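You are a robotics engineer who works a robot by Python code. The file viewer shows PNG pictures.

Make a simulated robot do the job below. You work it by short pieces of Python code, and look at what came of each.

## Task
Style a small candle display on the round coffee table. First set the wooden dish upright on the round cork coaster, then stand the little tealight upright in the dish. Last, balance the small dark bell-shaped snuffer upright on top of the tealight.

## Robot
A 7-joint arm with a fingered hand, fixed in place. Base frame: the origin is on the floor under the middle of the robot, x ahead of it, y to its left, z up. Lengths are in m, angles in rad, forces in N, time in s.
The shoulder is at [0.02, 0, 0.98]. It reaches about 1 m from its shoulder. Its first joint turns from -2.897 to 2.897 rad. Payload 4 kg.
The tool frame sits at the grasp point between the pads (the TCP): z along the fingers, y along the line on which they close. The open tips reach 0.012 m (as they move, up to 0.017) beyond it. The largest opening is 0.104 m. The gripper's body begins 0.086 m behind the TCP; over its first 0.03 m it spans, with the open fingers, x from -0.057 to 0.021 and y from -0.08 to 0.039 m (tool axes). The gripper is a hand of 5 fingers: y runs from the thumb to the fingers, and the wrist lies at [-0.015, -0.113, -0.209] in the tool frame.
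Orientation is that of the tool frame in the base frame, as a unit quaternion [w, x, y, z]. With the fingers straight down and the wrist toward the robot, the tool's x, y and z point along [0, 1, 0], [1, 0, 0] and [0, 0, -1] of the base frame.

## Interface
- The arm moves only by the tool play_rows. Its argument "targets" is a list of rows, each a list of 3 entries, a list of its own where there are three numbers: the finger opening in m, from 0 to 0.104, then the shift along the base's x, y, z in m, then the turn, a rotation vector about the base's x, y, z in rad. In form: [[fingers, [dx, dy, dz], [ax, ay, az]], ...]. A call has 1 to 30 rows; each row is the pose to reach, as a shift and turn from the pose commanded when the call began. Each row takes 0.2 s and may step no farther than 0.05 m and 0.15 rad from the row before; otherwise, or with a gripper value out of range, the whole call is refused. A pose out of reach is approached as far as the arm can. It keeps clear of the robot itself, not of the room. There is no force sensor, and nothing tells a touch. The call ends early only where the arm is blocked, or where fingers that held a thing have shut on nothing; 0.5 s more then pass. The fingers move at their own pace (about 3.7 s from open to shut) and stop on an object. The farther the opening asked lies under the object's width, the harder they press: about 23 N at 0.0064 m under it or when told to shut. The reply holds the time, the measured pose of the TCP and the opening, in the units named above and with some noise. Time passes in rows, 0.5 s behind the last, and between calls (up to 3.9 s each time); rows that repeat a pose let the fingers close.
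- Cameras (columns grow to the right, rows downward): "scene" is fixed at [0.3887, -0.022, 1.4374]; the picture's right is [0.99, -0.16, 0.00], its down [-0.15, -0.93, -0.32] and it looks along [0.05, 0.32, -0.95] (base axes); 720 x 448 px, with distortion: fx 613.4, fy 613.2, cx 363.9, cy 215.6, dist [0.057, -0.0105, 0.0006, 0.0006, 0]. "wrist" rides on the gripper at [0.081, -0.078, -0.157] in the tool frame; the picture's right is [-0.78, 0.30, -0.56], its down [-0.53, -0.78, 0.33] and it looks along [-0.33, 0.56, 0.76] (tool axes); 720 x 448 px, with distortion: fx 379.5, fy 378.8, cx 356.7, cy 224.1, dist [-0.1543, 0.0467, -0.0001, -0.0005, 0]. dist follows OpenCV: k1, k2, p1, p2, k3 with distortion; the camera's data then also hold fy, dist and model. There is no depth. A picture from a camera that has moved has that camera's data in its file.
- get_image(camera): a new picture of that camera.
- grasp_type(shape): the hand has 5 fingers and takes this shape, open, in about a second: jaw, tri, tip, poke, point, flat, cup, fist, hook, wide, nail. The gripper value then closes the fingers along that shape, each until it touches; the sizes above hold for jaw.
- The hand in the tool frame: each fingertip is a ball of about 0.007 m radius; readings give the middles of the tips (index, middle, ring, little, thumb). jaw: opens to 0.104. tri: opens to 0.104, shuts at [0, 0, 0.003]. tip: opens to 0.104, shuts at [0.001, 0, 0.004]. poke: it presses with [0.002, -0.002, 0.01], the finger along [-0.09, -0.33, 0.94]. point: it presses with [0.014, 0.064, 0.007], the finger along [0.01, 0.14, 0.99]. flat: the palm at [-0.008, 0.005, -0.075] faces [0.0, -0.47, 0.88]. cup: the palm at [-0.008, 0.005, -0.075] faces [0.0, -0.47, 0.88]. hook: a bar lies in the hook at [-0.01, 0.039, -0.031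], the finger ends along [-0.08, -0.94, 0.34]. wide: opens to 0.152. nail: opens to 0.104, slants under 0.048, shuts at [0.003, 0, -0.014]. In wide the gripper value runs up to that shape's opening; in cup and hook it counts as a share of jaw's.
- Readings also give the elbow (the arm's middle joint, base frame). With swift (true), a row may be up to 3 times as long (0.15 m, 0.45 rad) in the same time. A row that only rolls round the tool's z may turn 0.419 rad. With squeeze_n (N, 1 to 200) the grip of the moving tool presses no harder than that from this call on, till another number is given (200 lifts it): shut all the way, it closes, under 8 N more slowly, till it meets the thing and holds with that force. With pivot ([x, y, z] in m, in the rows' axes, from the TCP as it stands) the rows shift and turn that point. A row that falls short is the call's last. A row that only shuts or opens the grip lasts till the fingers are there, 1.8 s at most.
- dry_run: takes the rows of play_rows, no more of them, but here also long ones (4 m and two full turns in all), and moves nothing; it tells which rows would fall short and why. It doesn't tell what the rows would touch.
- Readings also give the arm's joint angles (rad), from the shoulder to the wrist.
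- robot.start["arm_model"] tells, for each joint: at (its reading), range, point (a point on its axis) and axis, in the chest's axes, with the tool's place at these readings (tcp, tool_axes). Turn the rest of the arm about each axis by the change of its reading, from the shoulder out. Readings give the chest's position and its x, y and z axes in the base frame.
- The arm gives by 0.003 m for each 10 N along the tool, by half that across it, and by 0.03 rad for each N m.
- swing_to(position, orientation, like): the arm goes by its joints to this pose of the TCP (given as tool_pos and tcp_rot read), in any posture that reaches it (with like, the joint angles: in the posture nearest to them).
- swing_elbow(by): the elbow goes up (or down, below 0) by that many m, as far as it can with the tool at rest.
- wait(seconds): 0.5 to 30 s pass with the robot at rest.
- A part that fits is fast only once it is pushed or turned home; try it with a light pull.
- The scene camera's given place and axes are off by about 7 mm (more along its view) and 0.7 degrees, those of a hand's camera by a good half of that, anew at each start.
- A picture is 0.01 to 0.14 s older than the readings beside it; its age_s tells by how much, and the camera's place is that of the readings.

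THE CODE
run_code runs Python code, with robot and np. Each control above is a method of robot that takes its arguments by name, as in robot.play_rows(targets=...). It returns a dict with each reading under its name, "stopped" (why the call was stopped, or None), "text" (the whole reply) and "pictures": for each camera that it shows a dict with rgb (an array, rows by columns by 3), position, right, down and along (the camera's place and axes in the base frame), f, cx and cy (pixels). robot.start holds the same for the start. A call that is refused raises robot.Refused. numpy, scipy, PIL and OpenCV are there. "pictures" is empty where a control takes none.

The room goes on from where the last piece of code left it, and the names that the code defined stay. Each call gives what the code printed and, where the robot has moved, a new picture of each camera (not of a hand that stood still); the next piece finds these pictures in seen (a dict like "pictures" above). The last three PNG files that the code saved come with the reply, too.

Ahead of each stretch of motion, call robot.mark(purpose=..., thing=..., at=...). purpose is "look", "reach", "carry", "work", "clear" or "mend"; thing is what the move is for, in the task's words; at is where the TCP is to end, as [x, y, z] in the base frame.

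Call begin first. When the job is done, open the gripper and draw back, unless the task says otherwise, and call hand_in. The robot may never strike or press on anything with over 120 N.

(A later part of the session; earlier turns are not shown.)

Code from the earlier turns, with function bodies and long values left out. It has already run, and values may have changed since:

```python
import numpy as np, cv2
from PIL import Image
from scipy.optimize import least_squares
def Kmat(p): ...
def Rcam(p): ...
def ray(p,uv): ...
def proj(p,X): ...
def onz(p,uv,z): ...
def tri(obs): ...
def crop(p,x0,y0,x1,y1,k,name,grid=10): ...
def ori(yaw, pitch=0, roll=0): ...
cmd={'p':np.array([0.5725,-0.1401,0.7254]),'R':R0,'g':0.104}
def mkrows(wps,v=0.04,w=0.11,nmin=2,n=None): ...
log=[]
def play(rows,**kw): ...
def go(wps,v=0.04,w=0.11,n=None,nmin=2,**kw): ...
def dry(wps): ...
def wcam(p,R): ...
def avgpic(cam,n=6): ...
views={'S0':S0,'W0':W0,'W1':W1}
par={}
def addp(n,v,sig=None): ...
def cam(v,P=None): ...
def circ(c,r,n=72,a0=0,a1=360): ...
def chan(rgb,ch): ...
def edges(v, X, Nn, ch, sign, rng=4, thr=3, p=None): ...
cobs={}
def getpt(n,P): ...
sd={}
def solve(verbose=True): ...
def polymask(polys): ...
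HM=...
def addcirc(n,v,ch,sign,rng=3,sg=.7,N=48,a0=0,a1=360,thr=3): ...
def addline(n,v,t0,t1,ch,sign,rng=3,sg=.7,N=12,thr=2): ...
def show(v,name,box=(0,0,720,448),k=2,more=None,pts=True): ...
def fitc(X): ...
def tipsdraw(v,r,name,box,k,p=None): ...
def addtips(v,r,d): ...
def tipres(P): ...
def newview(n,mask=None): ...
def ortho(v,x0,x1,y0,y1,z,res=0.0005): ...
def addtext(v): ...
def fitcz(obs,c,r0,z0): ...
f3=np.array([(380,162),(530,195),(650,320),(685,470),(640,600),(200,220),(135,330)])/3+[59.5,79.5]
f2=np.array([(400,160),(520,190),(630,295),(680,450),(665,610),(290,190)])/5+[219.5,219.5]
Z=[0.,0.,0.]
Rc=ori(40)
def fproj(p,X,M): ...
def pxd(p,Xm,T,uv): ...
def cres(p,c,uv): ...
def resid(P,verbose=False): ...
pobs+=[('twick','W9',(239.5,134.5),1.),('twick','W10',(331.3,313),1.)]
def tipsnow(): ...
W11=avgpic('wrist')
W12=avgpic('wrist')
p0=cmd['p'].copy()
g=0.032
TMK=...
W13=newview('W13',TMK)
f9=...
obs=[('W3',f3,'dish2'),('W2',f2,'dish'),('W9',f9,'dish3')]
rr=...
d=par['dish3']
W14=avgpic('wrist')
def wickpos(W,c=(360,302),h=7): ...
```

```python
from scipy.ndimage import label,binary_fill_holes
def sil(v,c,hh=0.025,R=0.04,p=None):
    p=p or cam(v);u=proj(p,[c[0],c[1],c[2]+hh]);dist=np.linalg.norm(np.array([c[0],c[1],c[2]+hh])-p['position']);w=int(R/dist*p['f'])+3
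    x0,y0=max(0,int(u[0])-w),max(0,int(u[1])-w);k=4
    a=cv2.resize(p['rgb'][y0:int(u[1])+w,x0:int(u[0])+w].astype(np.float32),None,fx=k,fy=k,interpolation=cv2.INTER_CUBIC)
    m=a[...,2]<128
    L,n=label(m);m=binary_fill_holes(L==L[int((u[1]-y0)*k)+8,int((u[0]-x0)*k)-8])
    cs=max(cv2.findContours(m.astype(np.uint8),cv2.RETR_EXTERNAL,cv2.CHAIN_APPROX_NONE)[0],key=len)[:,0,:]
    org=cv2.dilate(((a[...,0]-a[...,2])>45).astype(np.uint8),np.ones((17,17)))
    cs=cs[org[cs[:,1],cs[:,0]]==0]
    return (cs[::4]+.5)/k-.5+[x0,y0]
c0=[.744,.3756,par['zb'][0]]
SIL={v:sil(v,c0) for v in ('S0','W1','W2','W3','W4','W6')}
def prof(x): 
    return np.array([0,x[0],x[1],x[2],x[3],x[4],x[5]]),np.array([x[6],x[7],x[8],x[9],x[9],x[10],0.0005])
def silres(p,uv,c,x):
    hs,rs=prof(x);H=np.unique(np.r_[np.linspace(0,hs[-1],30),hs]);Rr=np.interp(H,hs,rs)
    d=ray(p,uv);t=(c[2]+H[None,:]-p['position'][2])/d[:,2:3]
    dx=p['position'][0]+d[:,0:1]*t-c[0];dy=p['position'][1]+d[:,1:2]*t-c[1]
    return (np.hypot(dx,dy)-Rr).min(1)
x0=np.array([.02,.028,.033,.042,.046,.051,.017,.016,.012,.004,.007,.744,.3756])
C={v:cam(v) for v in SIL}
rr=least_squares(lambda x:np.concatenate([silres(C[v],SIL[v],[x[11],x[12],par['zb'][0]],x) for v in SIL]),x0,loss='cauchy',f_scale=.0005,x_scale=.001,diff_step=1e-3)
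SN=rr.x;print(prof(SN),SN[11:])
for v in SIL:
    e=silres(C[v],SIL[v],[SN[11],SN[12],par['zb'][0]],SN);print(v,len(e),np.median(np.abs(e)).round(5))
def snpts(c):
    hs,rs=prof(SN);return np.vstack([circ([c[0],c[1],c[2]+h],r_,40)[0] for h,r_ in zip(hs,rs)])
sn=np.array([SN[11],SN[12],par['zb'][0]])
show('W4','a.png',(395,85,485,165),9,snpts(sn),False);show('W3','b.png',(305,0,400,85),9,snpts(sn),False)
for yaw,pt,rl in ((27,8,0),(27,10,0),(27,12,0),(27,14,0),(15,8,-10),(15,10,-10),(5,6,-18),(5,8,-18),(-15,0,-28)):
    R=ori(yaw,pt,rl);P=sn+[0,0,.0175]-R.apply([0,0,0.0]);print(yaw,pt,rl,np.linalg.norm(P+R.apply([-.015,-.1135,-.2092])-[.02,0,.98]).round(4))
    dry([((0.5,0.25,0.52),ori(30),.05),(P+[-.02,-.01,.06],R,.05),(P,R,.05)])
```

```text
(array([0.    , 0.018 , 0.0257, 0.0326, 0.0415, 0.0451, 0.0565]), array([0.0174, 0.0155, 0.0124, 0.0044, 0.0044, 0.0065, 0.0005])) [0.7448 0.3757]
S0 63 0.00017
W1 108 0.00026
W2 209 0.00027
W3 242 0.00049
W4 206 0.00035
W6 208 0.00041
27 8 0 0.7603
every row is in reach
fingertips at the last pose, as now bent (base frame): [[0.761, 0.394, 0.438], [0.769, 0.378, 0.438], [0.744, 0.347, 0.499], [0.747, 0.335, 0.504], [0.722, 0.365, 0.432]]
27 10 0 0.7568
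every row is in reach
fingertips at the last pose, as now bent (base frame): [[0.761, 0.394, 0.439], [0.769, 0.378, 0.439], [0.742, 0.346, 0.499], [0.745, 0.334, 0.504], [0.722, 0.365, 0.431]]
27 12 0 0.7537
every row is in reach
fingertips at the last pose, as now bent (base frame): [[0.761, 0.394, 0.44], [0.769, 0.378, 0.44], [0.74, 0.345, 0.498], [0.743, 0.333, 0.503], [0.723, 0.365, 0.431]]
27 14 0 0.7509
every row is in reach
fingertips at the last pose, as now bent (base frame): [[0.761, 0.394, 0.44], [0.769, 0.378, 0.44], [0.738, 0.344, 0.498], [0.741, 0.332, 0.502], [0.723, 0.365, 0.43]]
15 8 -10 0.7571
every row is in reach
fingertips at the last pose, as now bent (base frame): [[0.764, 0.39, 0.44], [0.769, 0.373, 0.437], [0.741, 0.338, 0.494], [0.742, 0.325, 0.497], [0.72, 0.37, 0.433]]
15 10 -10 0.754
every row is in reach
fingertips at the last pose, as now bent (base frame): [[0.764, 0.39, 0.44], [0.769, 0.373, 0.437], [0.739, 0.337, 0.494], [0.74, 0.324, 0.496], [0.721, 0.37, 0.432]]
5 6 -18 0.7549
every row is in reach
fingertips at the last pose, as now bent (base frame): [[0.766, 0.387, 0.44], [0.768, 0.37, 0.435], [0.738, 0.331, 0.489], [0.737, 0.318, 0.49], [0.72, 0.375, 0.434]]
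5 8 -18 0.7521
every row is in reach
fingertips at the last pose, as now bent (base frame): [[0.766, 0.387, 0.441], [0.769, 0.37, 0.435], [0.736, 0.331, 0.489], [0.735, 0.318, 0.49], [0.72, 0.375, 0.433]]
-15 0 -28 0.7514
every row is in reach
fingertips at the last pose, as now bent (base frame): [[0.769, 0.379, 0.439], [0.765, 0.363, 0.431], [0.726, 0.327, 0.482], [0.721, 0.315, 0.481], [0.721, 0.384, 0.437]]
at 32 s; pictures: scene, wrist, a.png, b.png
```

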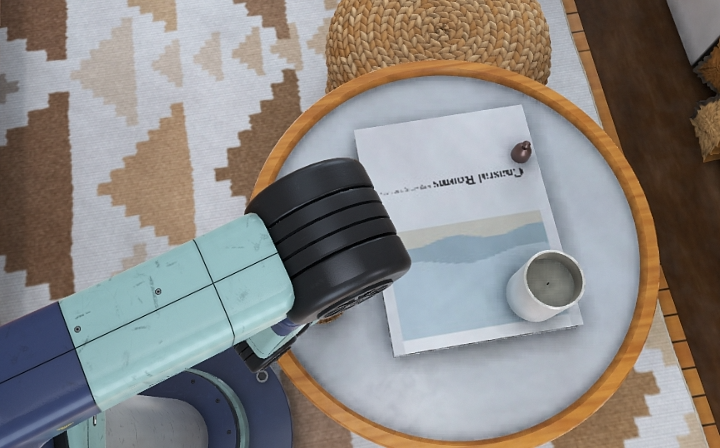

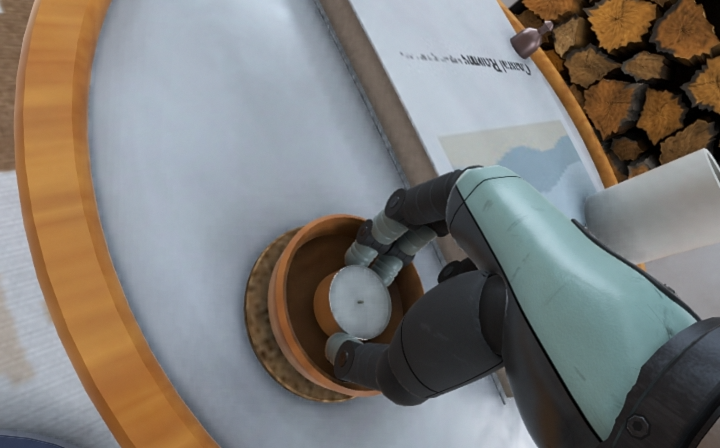

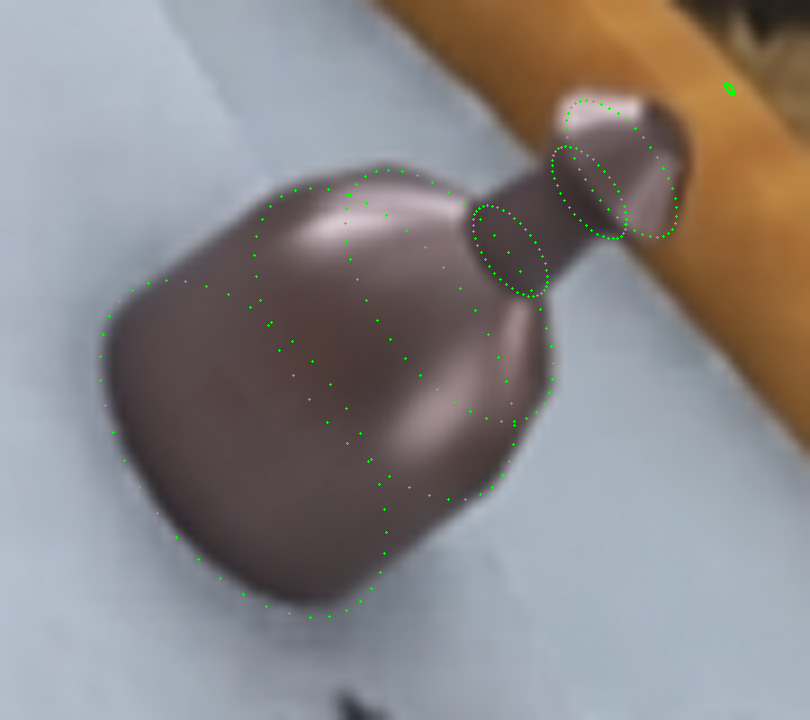

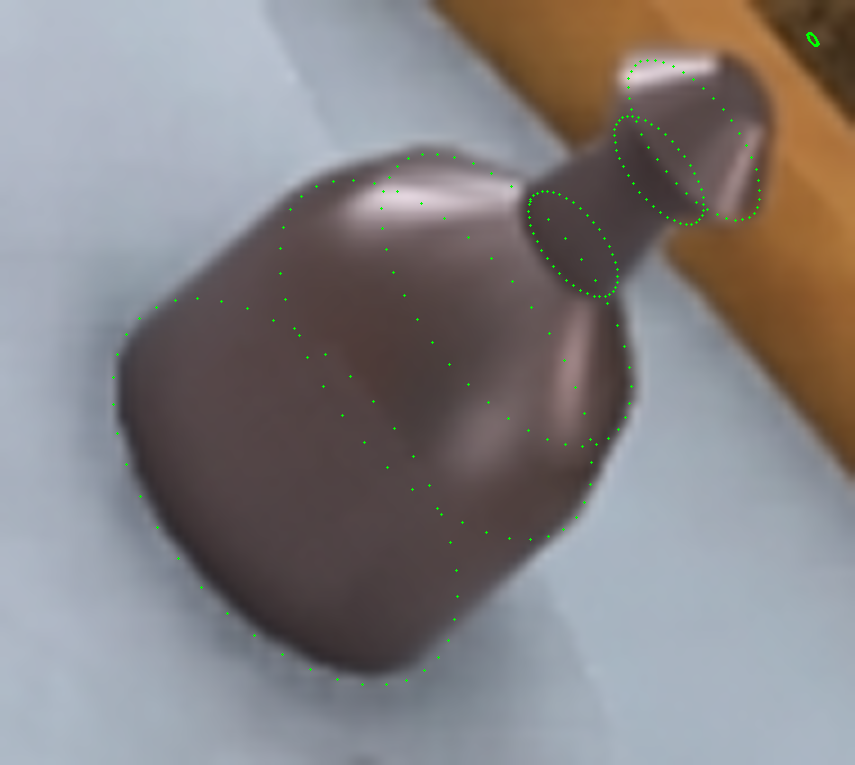

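```python
p0=cmd['p'].copy()
robot.mark(purpose='clear',thing='tealight',at=[float(x) for x in p0+[0.008,0.004,.045]])
dn=[0,0,-0.001]
rows=[[g,dn,Z],[0.046,dn,Z],[0.046,dn,Z]]
cmd['g']=0.046
rows+=mkrows([(p0+[0,0,0.022],Rc,0.046),(p0+[0.008,0.004,0.045],Rc,0.046)],v=0.013)
r=play(rows)
```

```text
time: 35.3
tool_pos: [0.3607, 0.1925, 0.4629]
tcp_rot: [0.0, 0.424, 0.906, 0.002]
opening: 0.0463
shape: tri
fingertips: [[0.0095, 0.0296, 0.004], [-0.0093, 0.03, 0.0031], [-0.0257, -0.007, -0.0557], [-0.036, -0.0078, -0.0617], [-0.0008, -0.0291, 0.0024]]
joint angles: [-0.284, 1.415, 0.084, 1.972, -0.223, -0.86, -0.223]
elbow: [0.381, 0.1053, 1.0384]
joints allow a turn about the tool's z of: [6.109, -5.585]
chest position: [0.0013, -0.0008, 0.9807]
chest axes: [[1.0, 0.0, 0.0], [0.0, 1.0, 0.0], [0.0, 0.0, 1.0]]
stopped None cmd [0.3612 0.1927 0.4625] dp [-0.0005 -0.0002  0.0004] dR [ 0.0036 -0.0017 -0.0028]
at 35 s; pictures: scene, wrist
```

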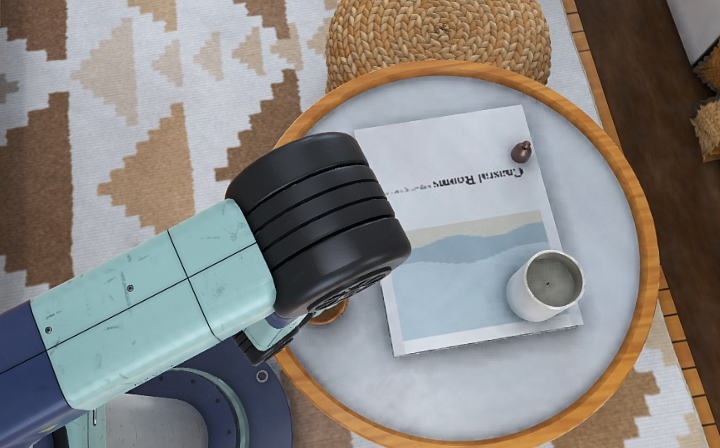

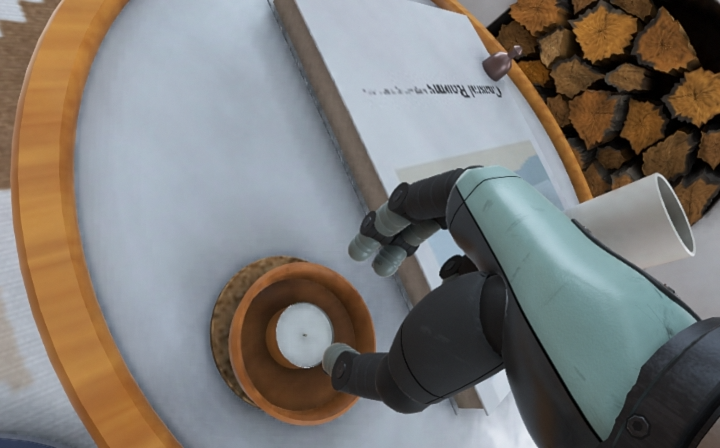

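```python
TMK2=np.maximum(HM,polymask([[(345,250),(360,215),(400,180),(460,240),(440,300),(385,282),(350,268)],[(318,350),(335,338),(400,345),(430,410),(400,420),(325,395)]]))
W15=newview('W15',TMK2)
Rs=ori(21,9,-6)
Ps=sn+[0,0,0.0138]-Rs.apply([-0.0003,0.0,0.0038]);print(Ps,np.linalg.norm(Ps+Rs.apply([-.015,-.1135,-.2092])-[.02,0,.98]))
print(Ps+Rs.apply([[0.0081,0.0205,0.005],[-0.0088,0.0205,0.0041],[0,-0.0228,0.003],[0,-0.0295,0.0025]])-sn)
robot.mark(purpose='reach',thing='snuffer',at=[float(x) for x in Ps])
wps=[(Ps+[-0.03,-0.014,0.074],Rs,0.046),(Ps+[0,0,0.045],Rs,0.046)]
dry(wps+[(Ps,Rs,.046),(Ps+[.003,.002,-.003],Rs,.046)])
r=go(wps,v=0.032)
```

```text
[0.7443 0.3754 0.4386] 0.7570079737852939
[[ 0.0159  0.0152  0.0167]
 [ 0.0221 -0.0005  0.0158]
 [-0.0212 -0.0079  0.0111]
 [-0.0275 -0.0104  0.0105]]
every row is in reach
fingertips at the last pose, as now bent (base frame): [[0.772, 0.396, 0.438], [0.778, 0.38, 0.437], [0.744, 0.343, 0.487], [0.746, 0.331, 0.492], [0.719, 0.367, 0.428]]
time: 39.5
tool_pos: [0.7432, 0.3744, 0.4832]
tcp_rot: [0.001, 0.558, 0.824, 0.091]
opening: 0.0465
shape: tri
fingertips: [[0.0095, 0.0296, 0.004], [-0.0093, 0.03, 0.0031], [-0.0254, -0.007, -0.0548], [-0.036, -0.0078, -0.0617], [0.0004, -0.0314, 0.0031]]
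joint angles: [-0.435, 1.754, 0.045, 0.501, 0.122, 0.084, -0.054]
elbow: [0.3607, 0.1558, 0.909]
joints allow a turn about the tool's z of: [0.0, -0.524]
chest position: [0.0013, -0.0008, 0.9807]
chest axes: [[1.0, 0.0, 0.0], [0.0, 1.0, 0.0], [0.0, 0.0, 1.0]]
stopped None cmd [0.7443 0.3754 0.4836] dp [-0.0011 -0.001  -0.0004] dR [-0.005   0.0037  0.0055]
at 40 s; pictures: scene, wrist
```

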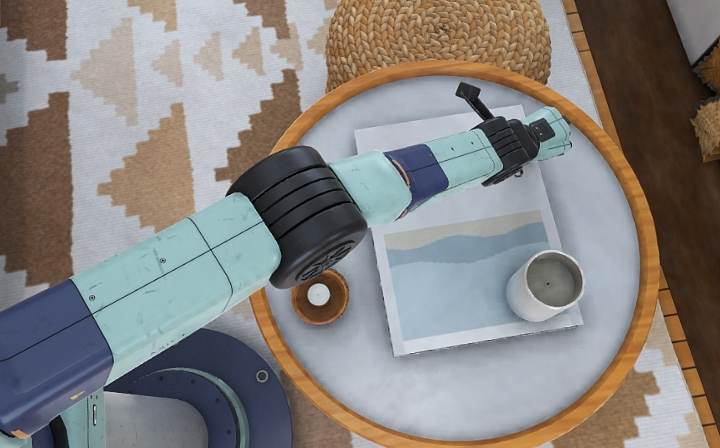

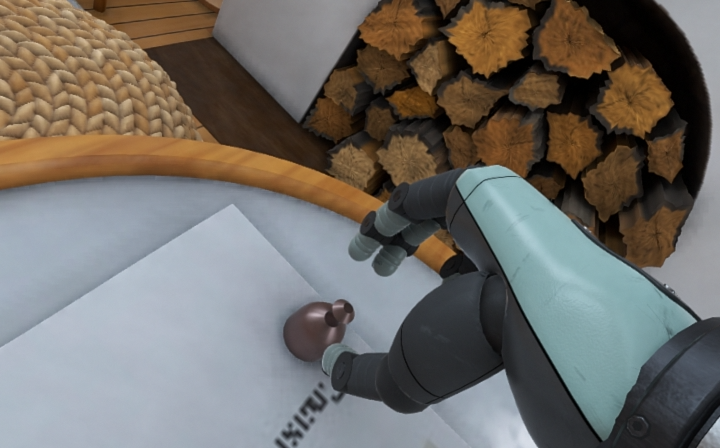

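```python
W16=newview('W16',TMK2);S16=avgpic('scene');views['S16']=S16
SN[5]=0.051
show('W16','a.png',(270,280,370,380),8,snpts(sn),False)
pobs.append(('cFR','W16',(233,203.7),1.))
for rng in (5,3):
    addcirc('table','W16','rb',1,rng,1.,24,10,85);addline('lF','W16',-.765,-.62,'y',-1,rng);addline('lR','W16',.40,.468,'y',-1,rng,N=6,thr=1.5)
    addcirc('table','W15','rb',1,rng,1.,40,125,190);addline('lL','W15',.27,.4,'y',1,rng);addcirc('coast','W15','rb',-1,3,1.,16,100,190);addcirc('dish3','W15','rb',-1,rng,1.,20,-60,80)
    solve(False)
for n in ('zb','table','coast','dish3','cFR','wcam','nW15','nW16'): print(n,par[n],sd[n])
s16=sil('W16',sn);s16=s16[~((s16[:,0]>317)&(s16[:,1]>335))];SIL['W16']=s16
C={v:cam(v) for v in SIL}
rr=least_squares(lambda x:np.concatenate([silres(C[v],SIL[v],[x[0],x[1],x[2]],SN)*(2 if v=='W16' else 1) for v in SIL]),sn,loss='cauchy',f_scale=.0005,x_scale=.001,diff_step=1e-4);print(rr.x)
sn=rr.x.copy()
rr=least_squares(lambda x:silres(C['W16'],s16,[x[0],x[1],par['zb'][0]],SN),sn[:2],loss='cauchy',f_scale=.0005,x_scale=.001,diff_step=1e-4);print(rr.x)
show('W16','b.png',(270,280,370,380),8,snpts(sn),False)
```

```text
zb [0.4208] [0.0014]
table [0.5908 0.2496 0.3872 0.3333] [0.0014 0.0006 0.0015 0.0005]
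coast [0.3526 0.1897 0.3903 0.05  ] [0.0012 0.0005 0.0017 0.0002]
dish3 [0.3535 0.1885 0.4166 0.0473] [0.0013 0.0007 0.0017 0.0005]
cFR [0.7725 0.4737] [0.0018 0.0008]
wcam [-0.0037 -0.0023 -0.0012  0.0075  0.0038 -0.0009] [0.0005 0.0006 0.0017 0.0016 0.0012 0.0013]
nW15 [-0.0006 -0.0008  0.      0.0013 -0.001   0.0006] [0.0004 0.0004 0.0003 0.0012 0.0012 0.0012]
nW16 [-0.0001 -0.     -0.0001  0.0002 -0.0003  0.    ] [0.0005 0.0004 0.0006 0.0012 0.0013 0.0013]
[0.7454 0.3758 0.4206]
[0.7453 0.3758]
at 40 s; pictures: a.png, b.png
```

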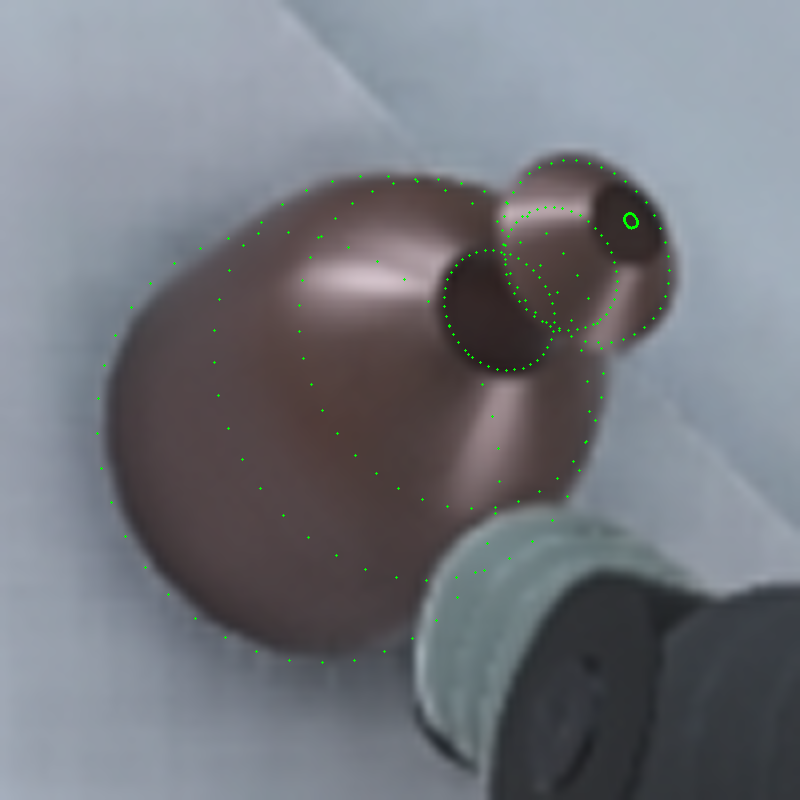

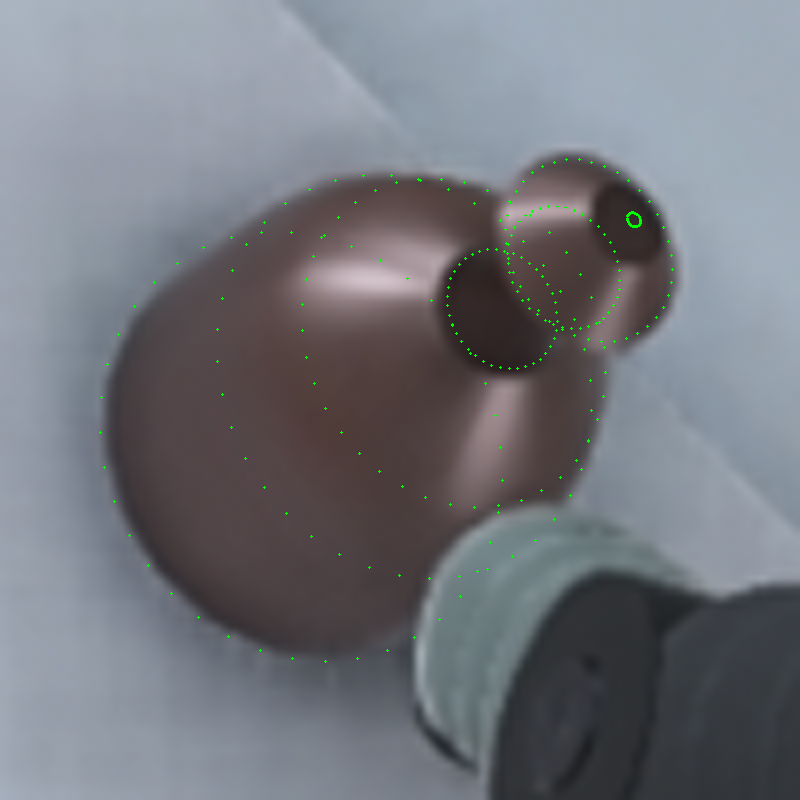

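```python
sn=np.array([.7453,.3758,.4208])
Ps=sn+[0,0,0.0135]-Rs.apply([-0.0003,0.0003,0.0038]);print(Ps)
robot.mark(purpose='reach',thing='snuffer',at=[float(x) for x in Ps])
r=go([(Ps+[.0006,.0007,0],Rs,0.046)],v=0.009)
W17=avgpic('wrist');W17['log']=log[-1];views['W17']=W17
print(log[-1]['pm']+log[-1]['Rm'].apply(r['fingertips'])-sn)
show('W17','a.png',(300,230,430,380),6,snpts(sn),False)
```

```text
[0.7445 0.3754 0.438 ]
time: 41.4
tool_pos: [0.7442, 0.3756, 0.4386]
tcp_rot: [0.001, 0.558, 0.824, 0.091]
opening: 0.0465
shape: tri
fingertips: [[0.0095, 0.0296, 0.004], [-0.0093, 0.03, 0.0031], [-0.0254, -0.007, -0.0548], [-0.036, -0.0078, -0.0617], [0.0004, -0.0314, 0.0031]]
joint angles: [-0.447, 1.97, 0.009, 0.176, 0.124, 0.192, -0.016]
elbow: [0.336, 0.1481, 0.8324]
joints allow a turn about the tool's z of: [0.0, 0.0]
chest position: [0.0013, -0.0008, 0.9807]
chest axes: [[1.0, 0.0, 0.0], [0.0, 1.0, 0.0], [0.0, 0.0, 1.0]]
stopped None cmd [0.7451 0.3761 0.438 ] dp [-0.0009 -0.0005  0.0006] dR [-0.005   0.0037  0.0055]
[[ 0.023   0.0198  0.0193]
 [ 0.0303  0.0025  0.0184]
 [-0.0036 -0.0343  0.0681]
 [-0.0011 -0.0454  0.0737]
 [-0.0298 -0.0107  0.01  ]]
at 41 s; pictures: scene, wrist, a.png
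```

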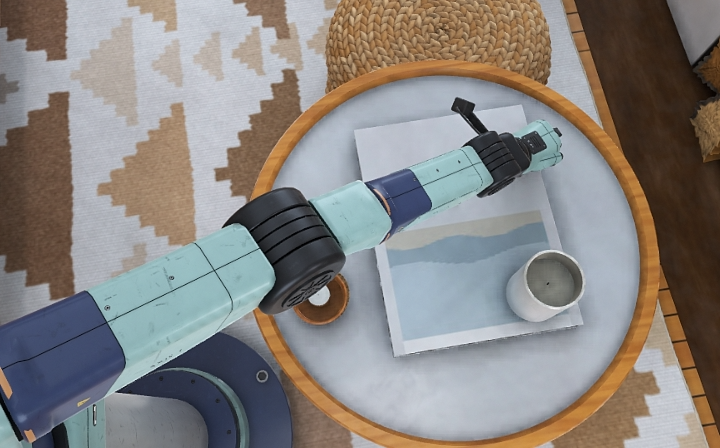

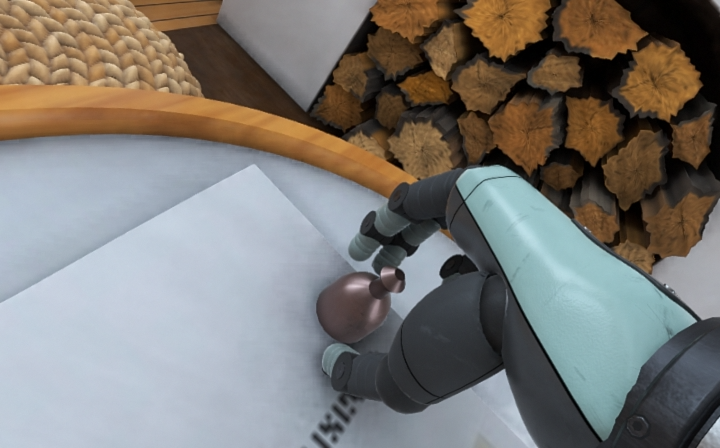

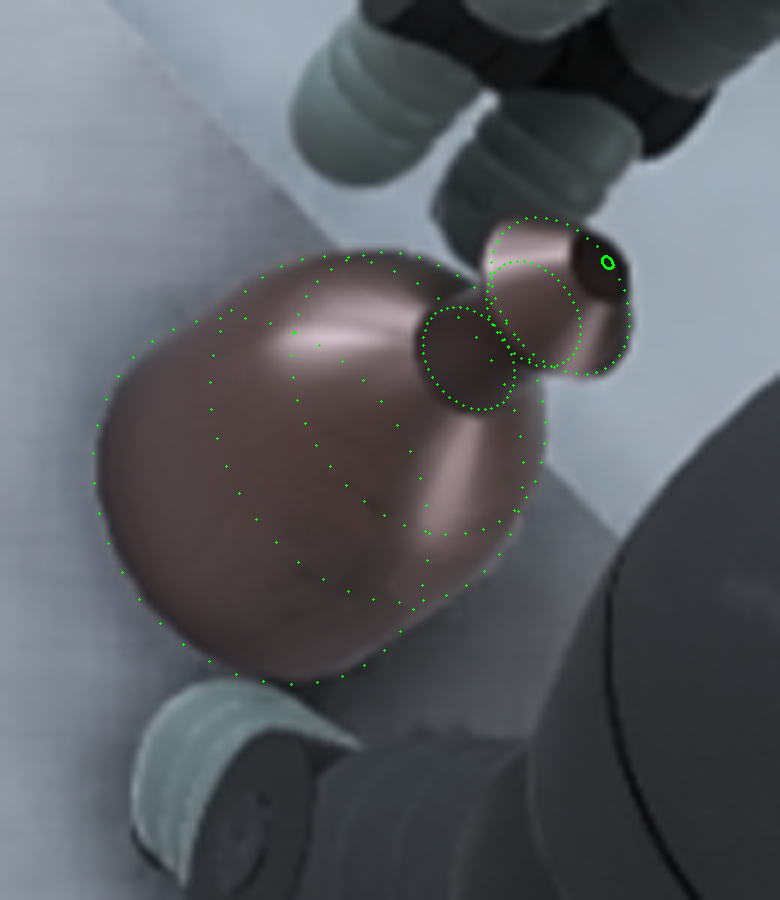

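```python
dn=[0,0,-0.001];g=0.026
r=play([[g,dn,Z]]*2,squeeze_n=3.5)
W18=avgpic('wrist');W18['log']=log[-1];views['W18']=W18
print(log[-1]['pm']+log[-1]['Rm'].apply(r['fingertips'])-sn)
show('W18','a.png',(300,230,430,380),6,snpts(sn),False)
```

```text
time: 42.4
tool_pos: [0.7444, 0.3756, 0.438]
tcp_rot: [0.002, 0.558, 0.824, 0.092]
opening: 0.0304
shape: tri
fingertips: [[0.0097, 0.0219, 0.004], [-0.0092, 0.0227, 0.0036], [-0.0256, -0.0071, -0.0606], [-0.0357, -0.0068, -0.0673], [-0.0001, -0.021, 0.0039]]
joint angles: [-0.447, 1.99, 0.003, 0.14, 0.122, 0.208, -0.009]
elbow: [0.3316, 0.1498, 0.8258]
joints allow a turn about the tool's z of: [0.0, 0.0]
chest position: [0.0013, -0.0008, 0.9807]
chest axes: [[1.0, 0.0, 0.0], [0.0, 1.0, 0.0], [0.0, 0.0, 1.0]]
stopped None cmd [0.7451 0.3761 0.437 ] dp [-0.0007 -0.0005  0.001 ] dR [-0.0044  0.0009  0.0054]
[[ 0.016   0.0172  0.0176]
 [ 0.0238  0.      0.0162]
 [-0.0042 -0.0354  0.0731]
 [-0.0009 -0.0456  0.0788]
 [-0.0198 -0.0073  0.0101]]
at 42 s; pictures: scene, wrist, a.png
```

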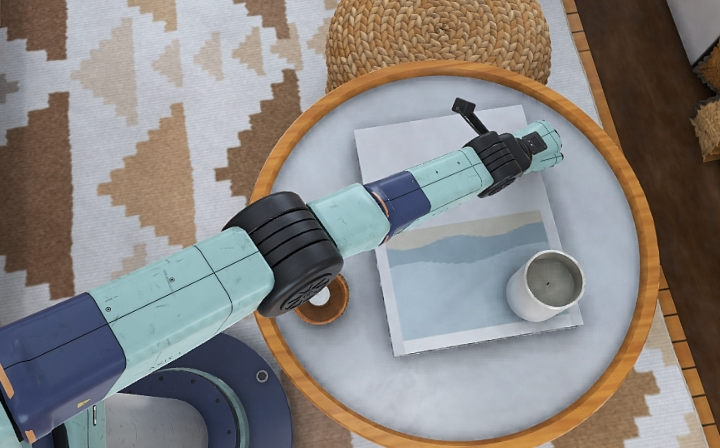

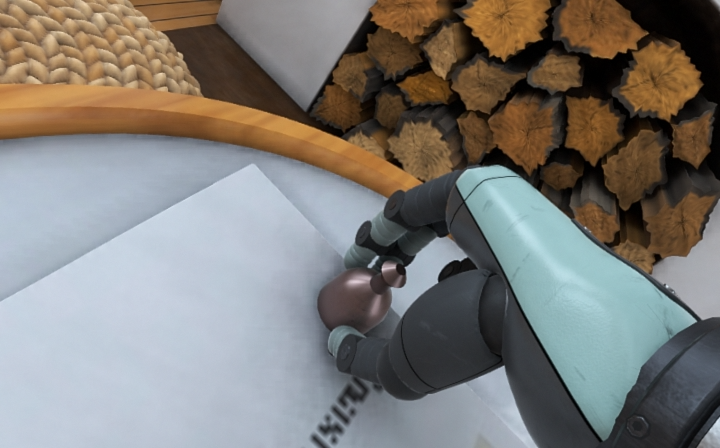

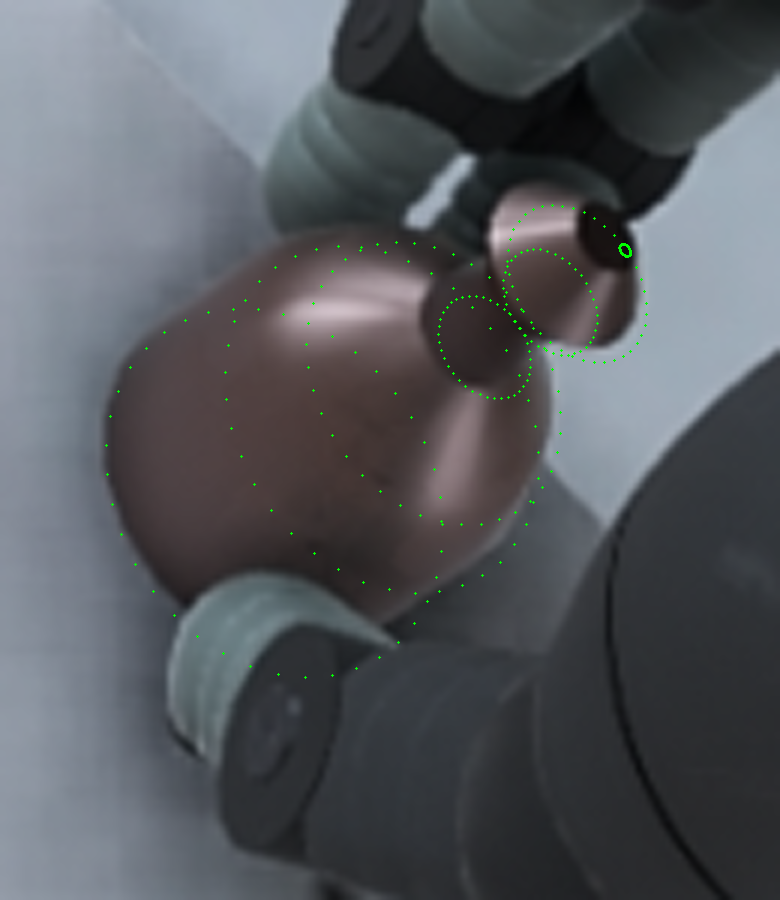

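```python
addp('tea2',[.3535,.1885,.420,.019],[1,1,1,.0001])
addcirc('tea2','W15','b',-1,5,.7,24,20,260);addcirc('tea2','S16','b',-1,3,.7,16)
solve(False)
addcirc('tea2','W15','b',-1,2,.7,24,-20,260);addcirc('tea2','S16','b',-1,2,.7,16)
solve(False)
print(par['tea2'],sd['tea2'],par['dish3'])
for v in ('W15','S16'): print(cres(cam(v),par['tea2'],cobs[('tea2',v)][0]).round(1))
t2=par['tea2']
robot.mark(purpose='carry',thing='snuffer',at=[float(t2[0]),float(t2[1]),0.436])
p0=cmd['p'].copy()
r=go([(p0+[-0.001,-0.0005,0.012],Rs,g),(p0+[-0.012,-0.006,0.03],Rs,g)],v=0.008)
W19=avgpic('wrist');W19['log']=log[-1];views['W19']=W19
Image.fromarray(np.hstack([crop(W,300,230,430,380,6,'t.png',0) for W in (W18,W19)])).save('a.png')
```

```text
[0.3513 0.1864 0.4168 0.019 ] [0.0013 0.0006 0.0019 0.0001] [0.3534 0.1886 0.4167 0.0474]
[-0.1  0.2  1.  -0.1 -0.6 -0.5 -1.4]
[-0.7 -0.9 -0.9 -1.  -0.8 -0.6 -0.2  0.   0.3  0.6  0.7  0.5  0.3  0.3
 -0.1 -0.1]
time: 44.1
tool_pos: [0.7323, 0.3691, 0.4681]
tcp_rot: [0.002, 0.559, 0.824, 0.093]
opening: 0.0296
shape: tri
fingertips: [[0.0083, 0.0212, 0.0048], [-0.0084, 0.0207, 0.004], [-0.0252, -0.0071, -0.0607], [-0.0357, -0.0068, -0.0673], [0.0003, -0.0216, 0.0019]]
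joint angles: [-0.428, 1.765, 0.068, 0.538, 0.117, 0.035, -0.073]
elbow: [0.3574, 0.1554, 0.9078]
joints allow a turn about the tool's z of: [0.0, 0.0]
chest position: [0.0013, -0.0008, 0.9807]
chest axes: [[1.0, 0.0, 0.0], [0.0, 1.0, 0.0], [0.0, 0.0, 1.0]]
stopped None cmd [0.7331 0.3701 0.467 ] dp [-0.0008 -0.001   0.0011] dR [-0.0028 -0.      0.0037]
at 44 s; pictures: scene, wrist, t.png, a.png
```

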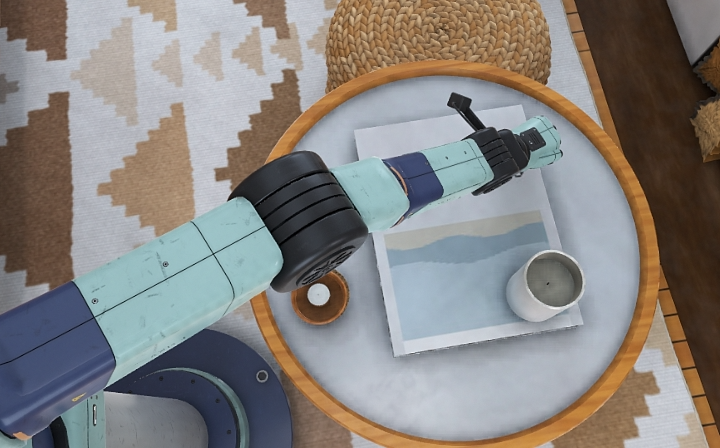

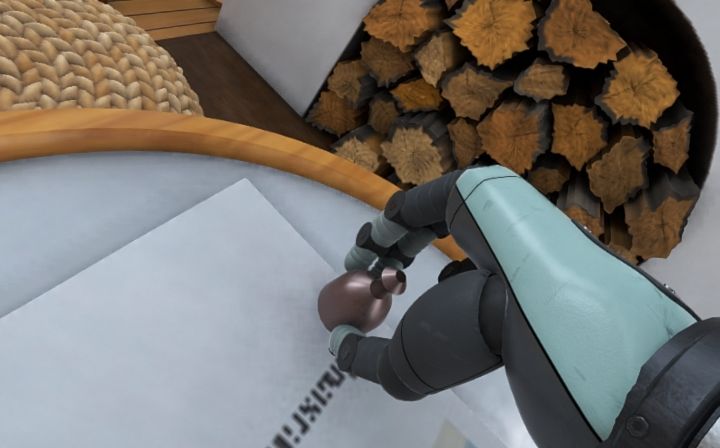

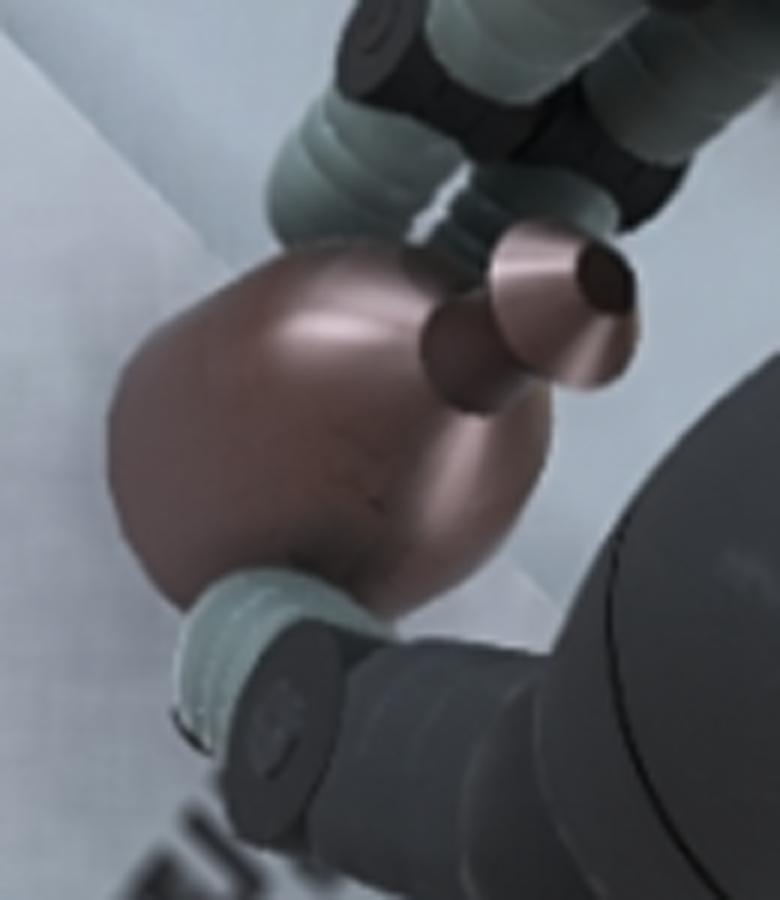

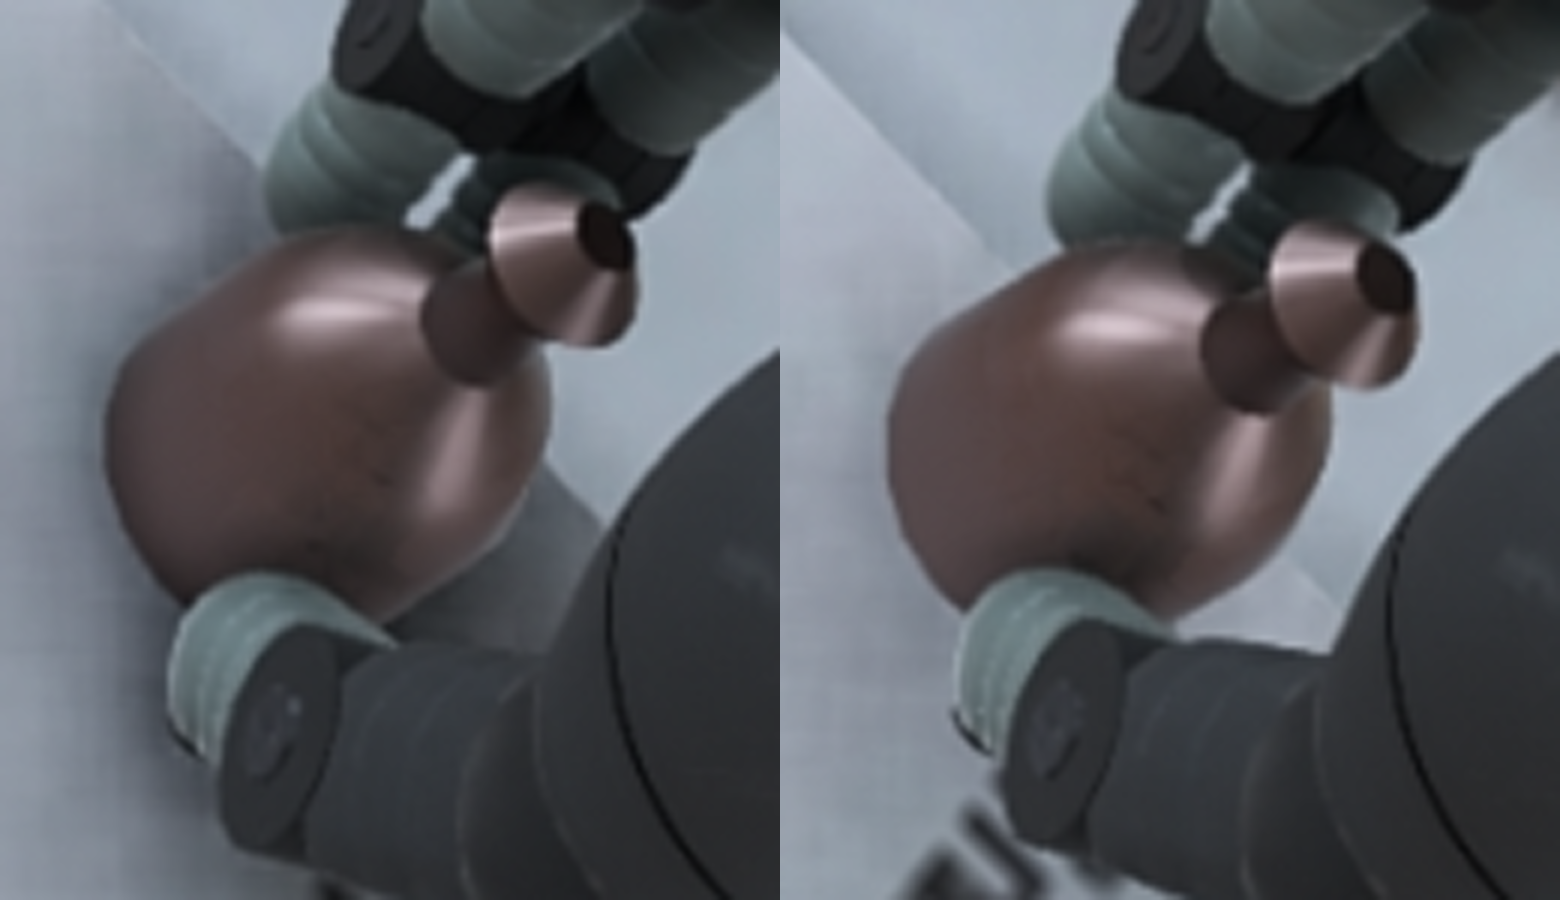

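```python
Rp=ori(36,5.5,-6)
Pp=np.array([0.3522,0.1872,0.461])
wps=[(np.array([0.62,0.315,0.487]),ori(25,6,-6),g),(Pp+[0.035,0.017,0.016],Rp,g),(Pp,Rp,g)]
dry(wps+[(Pp-[0,0,.027],Rp,g)])
r=go(wps,v=0.028)
```

```text
every row is in reach
fingertips at the last pose, as now bent (base frame): [[0.364, 0.206, 0.433], [0.374, 0.192, 0.431], [0.361, 0.155, 0.491], [0.366, 0.144, 0.496], [0.335, 0.175, 0.43]]
time: 48.7
tool_pos: [0.3518, 0.1868, 0.4615]
tcp_rot: [-0.023, 0.452, 0.889, 0.067]
opening: 0.0296
shape: tri
fingertips: [[0.0083, 0.0212, 0.0048], [-0.0084, 0.0207, 0.004], [-0.0252, -0.0071, -0.0607], [-0.0357, -0.0068, -0.0673], [0.0003, -0.0216, 0.0019]]
joint angles: [-0.108, 1.491, 0.15, 1.988, -0.353, -0.981, -0.229]
elbow: [0.3959, 0.0412, 1.0117]
joints allow a turn about the tool's z of: [5.411, -5.585]
chest position: [0.0013, -0.0008, 0.9807]
chest axes: [[1.0, 0.0, 0.0], [0.0, 1.0, 0.0], [0.0, 0.0, 1.0]]
stopped None cmd [0.3522 0.1872 0.461 ] dp [-0.0004 -0.0004  0.0005] dR [-0.0006 -0.0035 -0.0036]
at 49 s; pictures: scene, wrist
```

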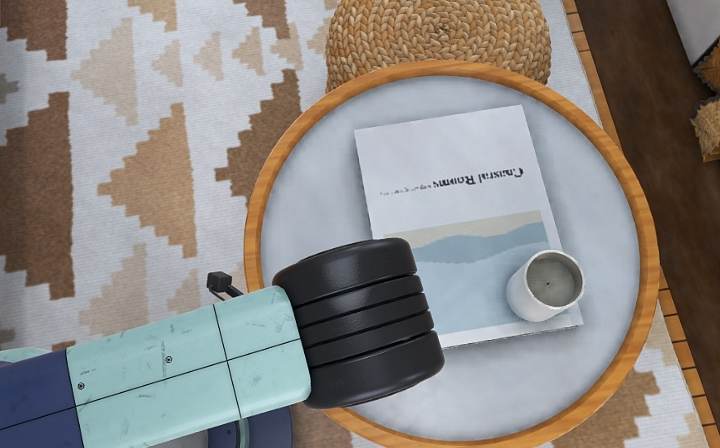

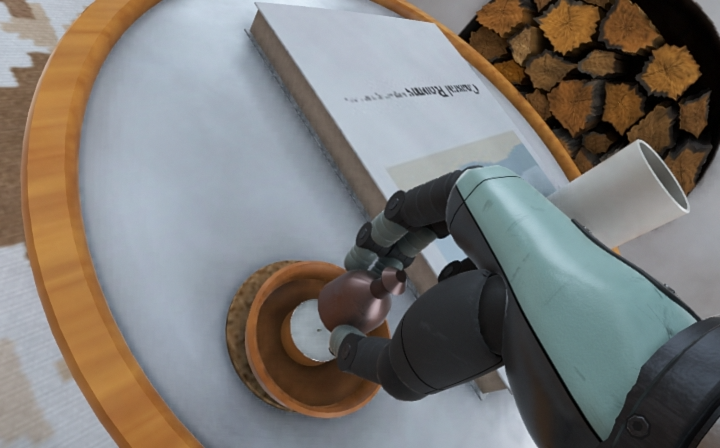

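```python
W20=newview('W20',TMK)
Image.fromarray(np.hstack([crop(W,300,230,430,380,6,'t.png',0) for W in (W19,W20)])).save('a.png')
crop(W20,270,255,420,380,8,'b.png')
crop(W15,255,290,345,380,10,'c.png')
```

```text
at 49 s; pictures: a.png, b.png, c.png
```

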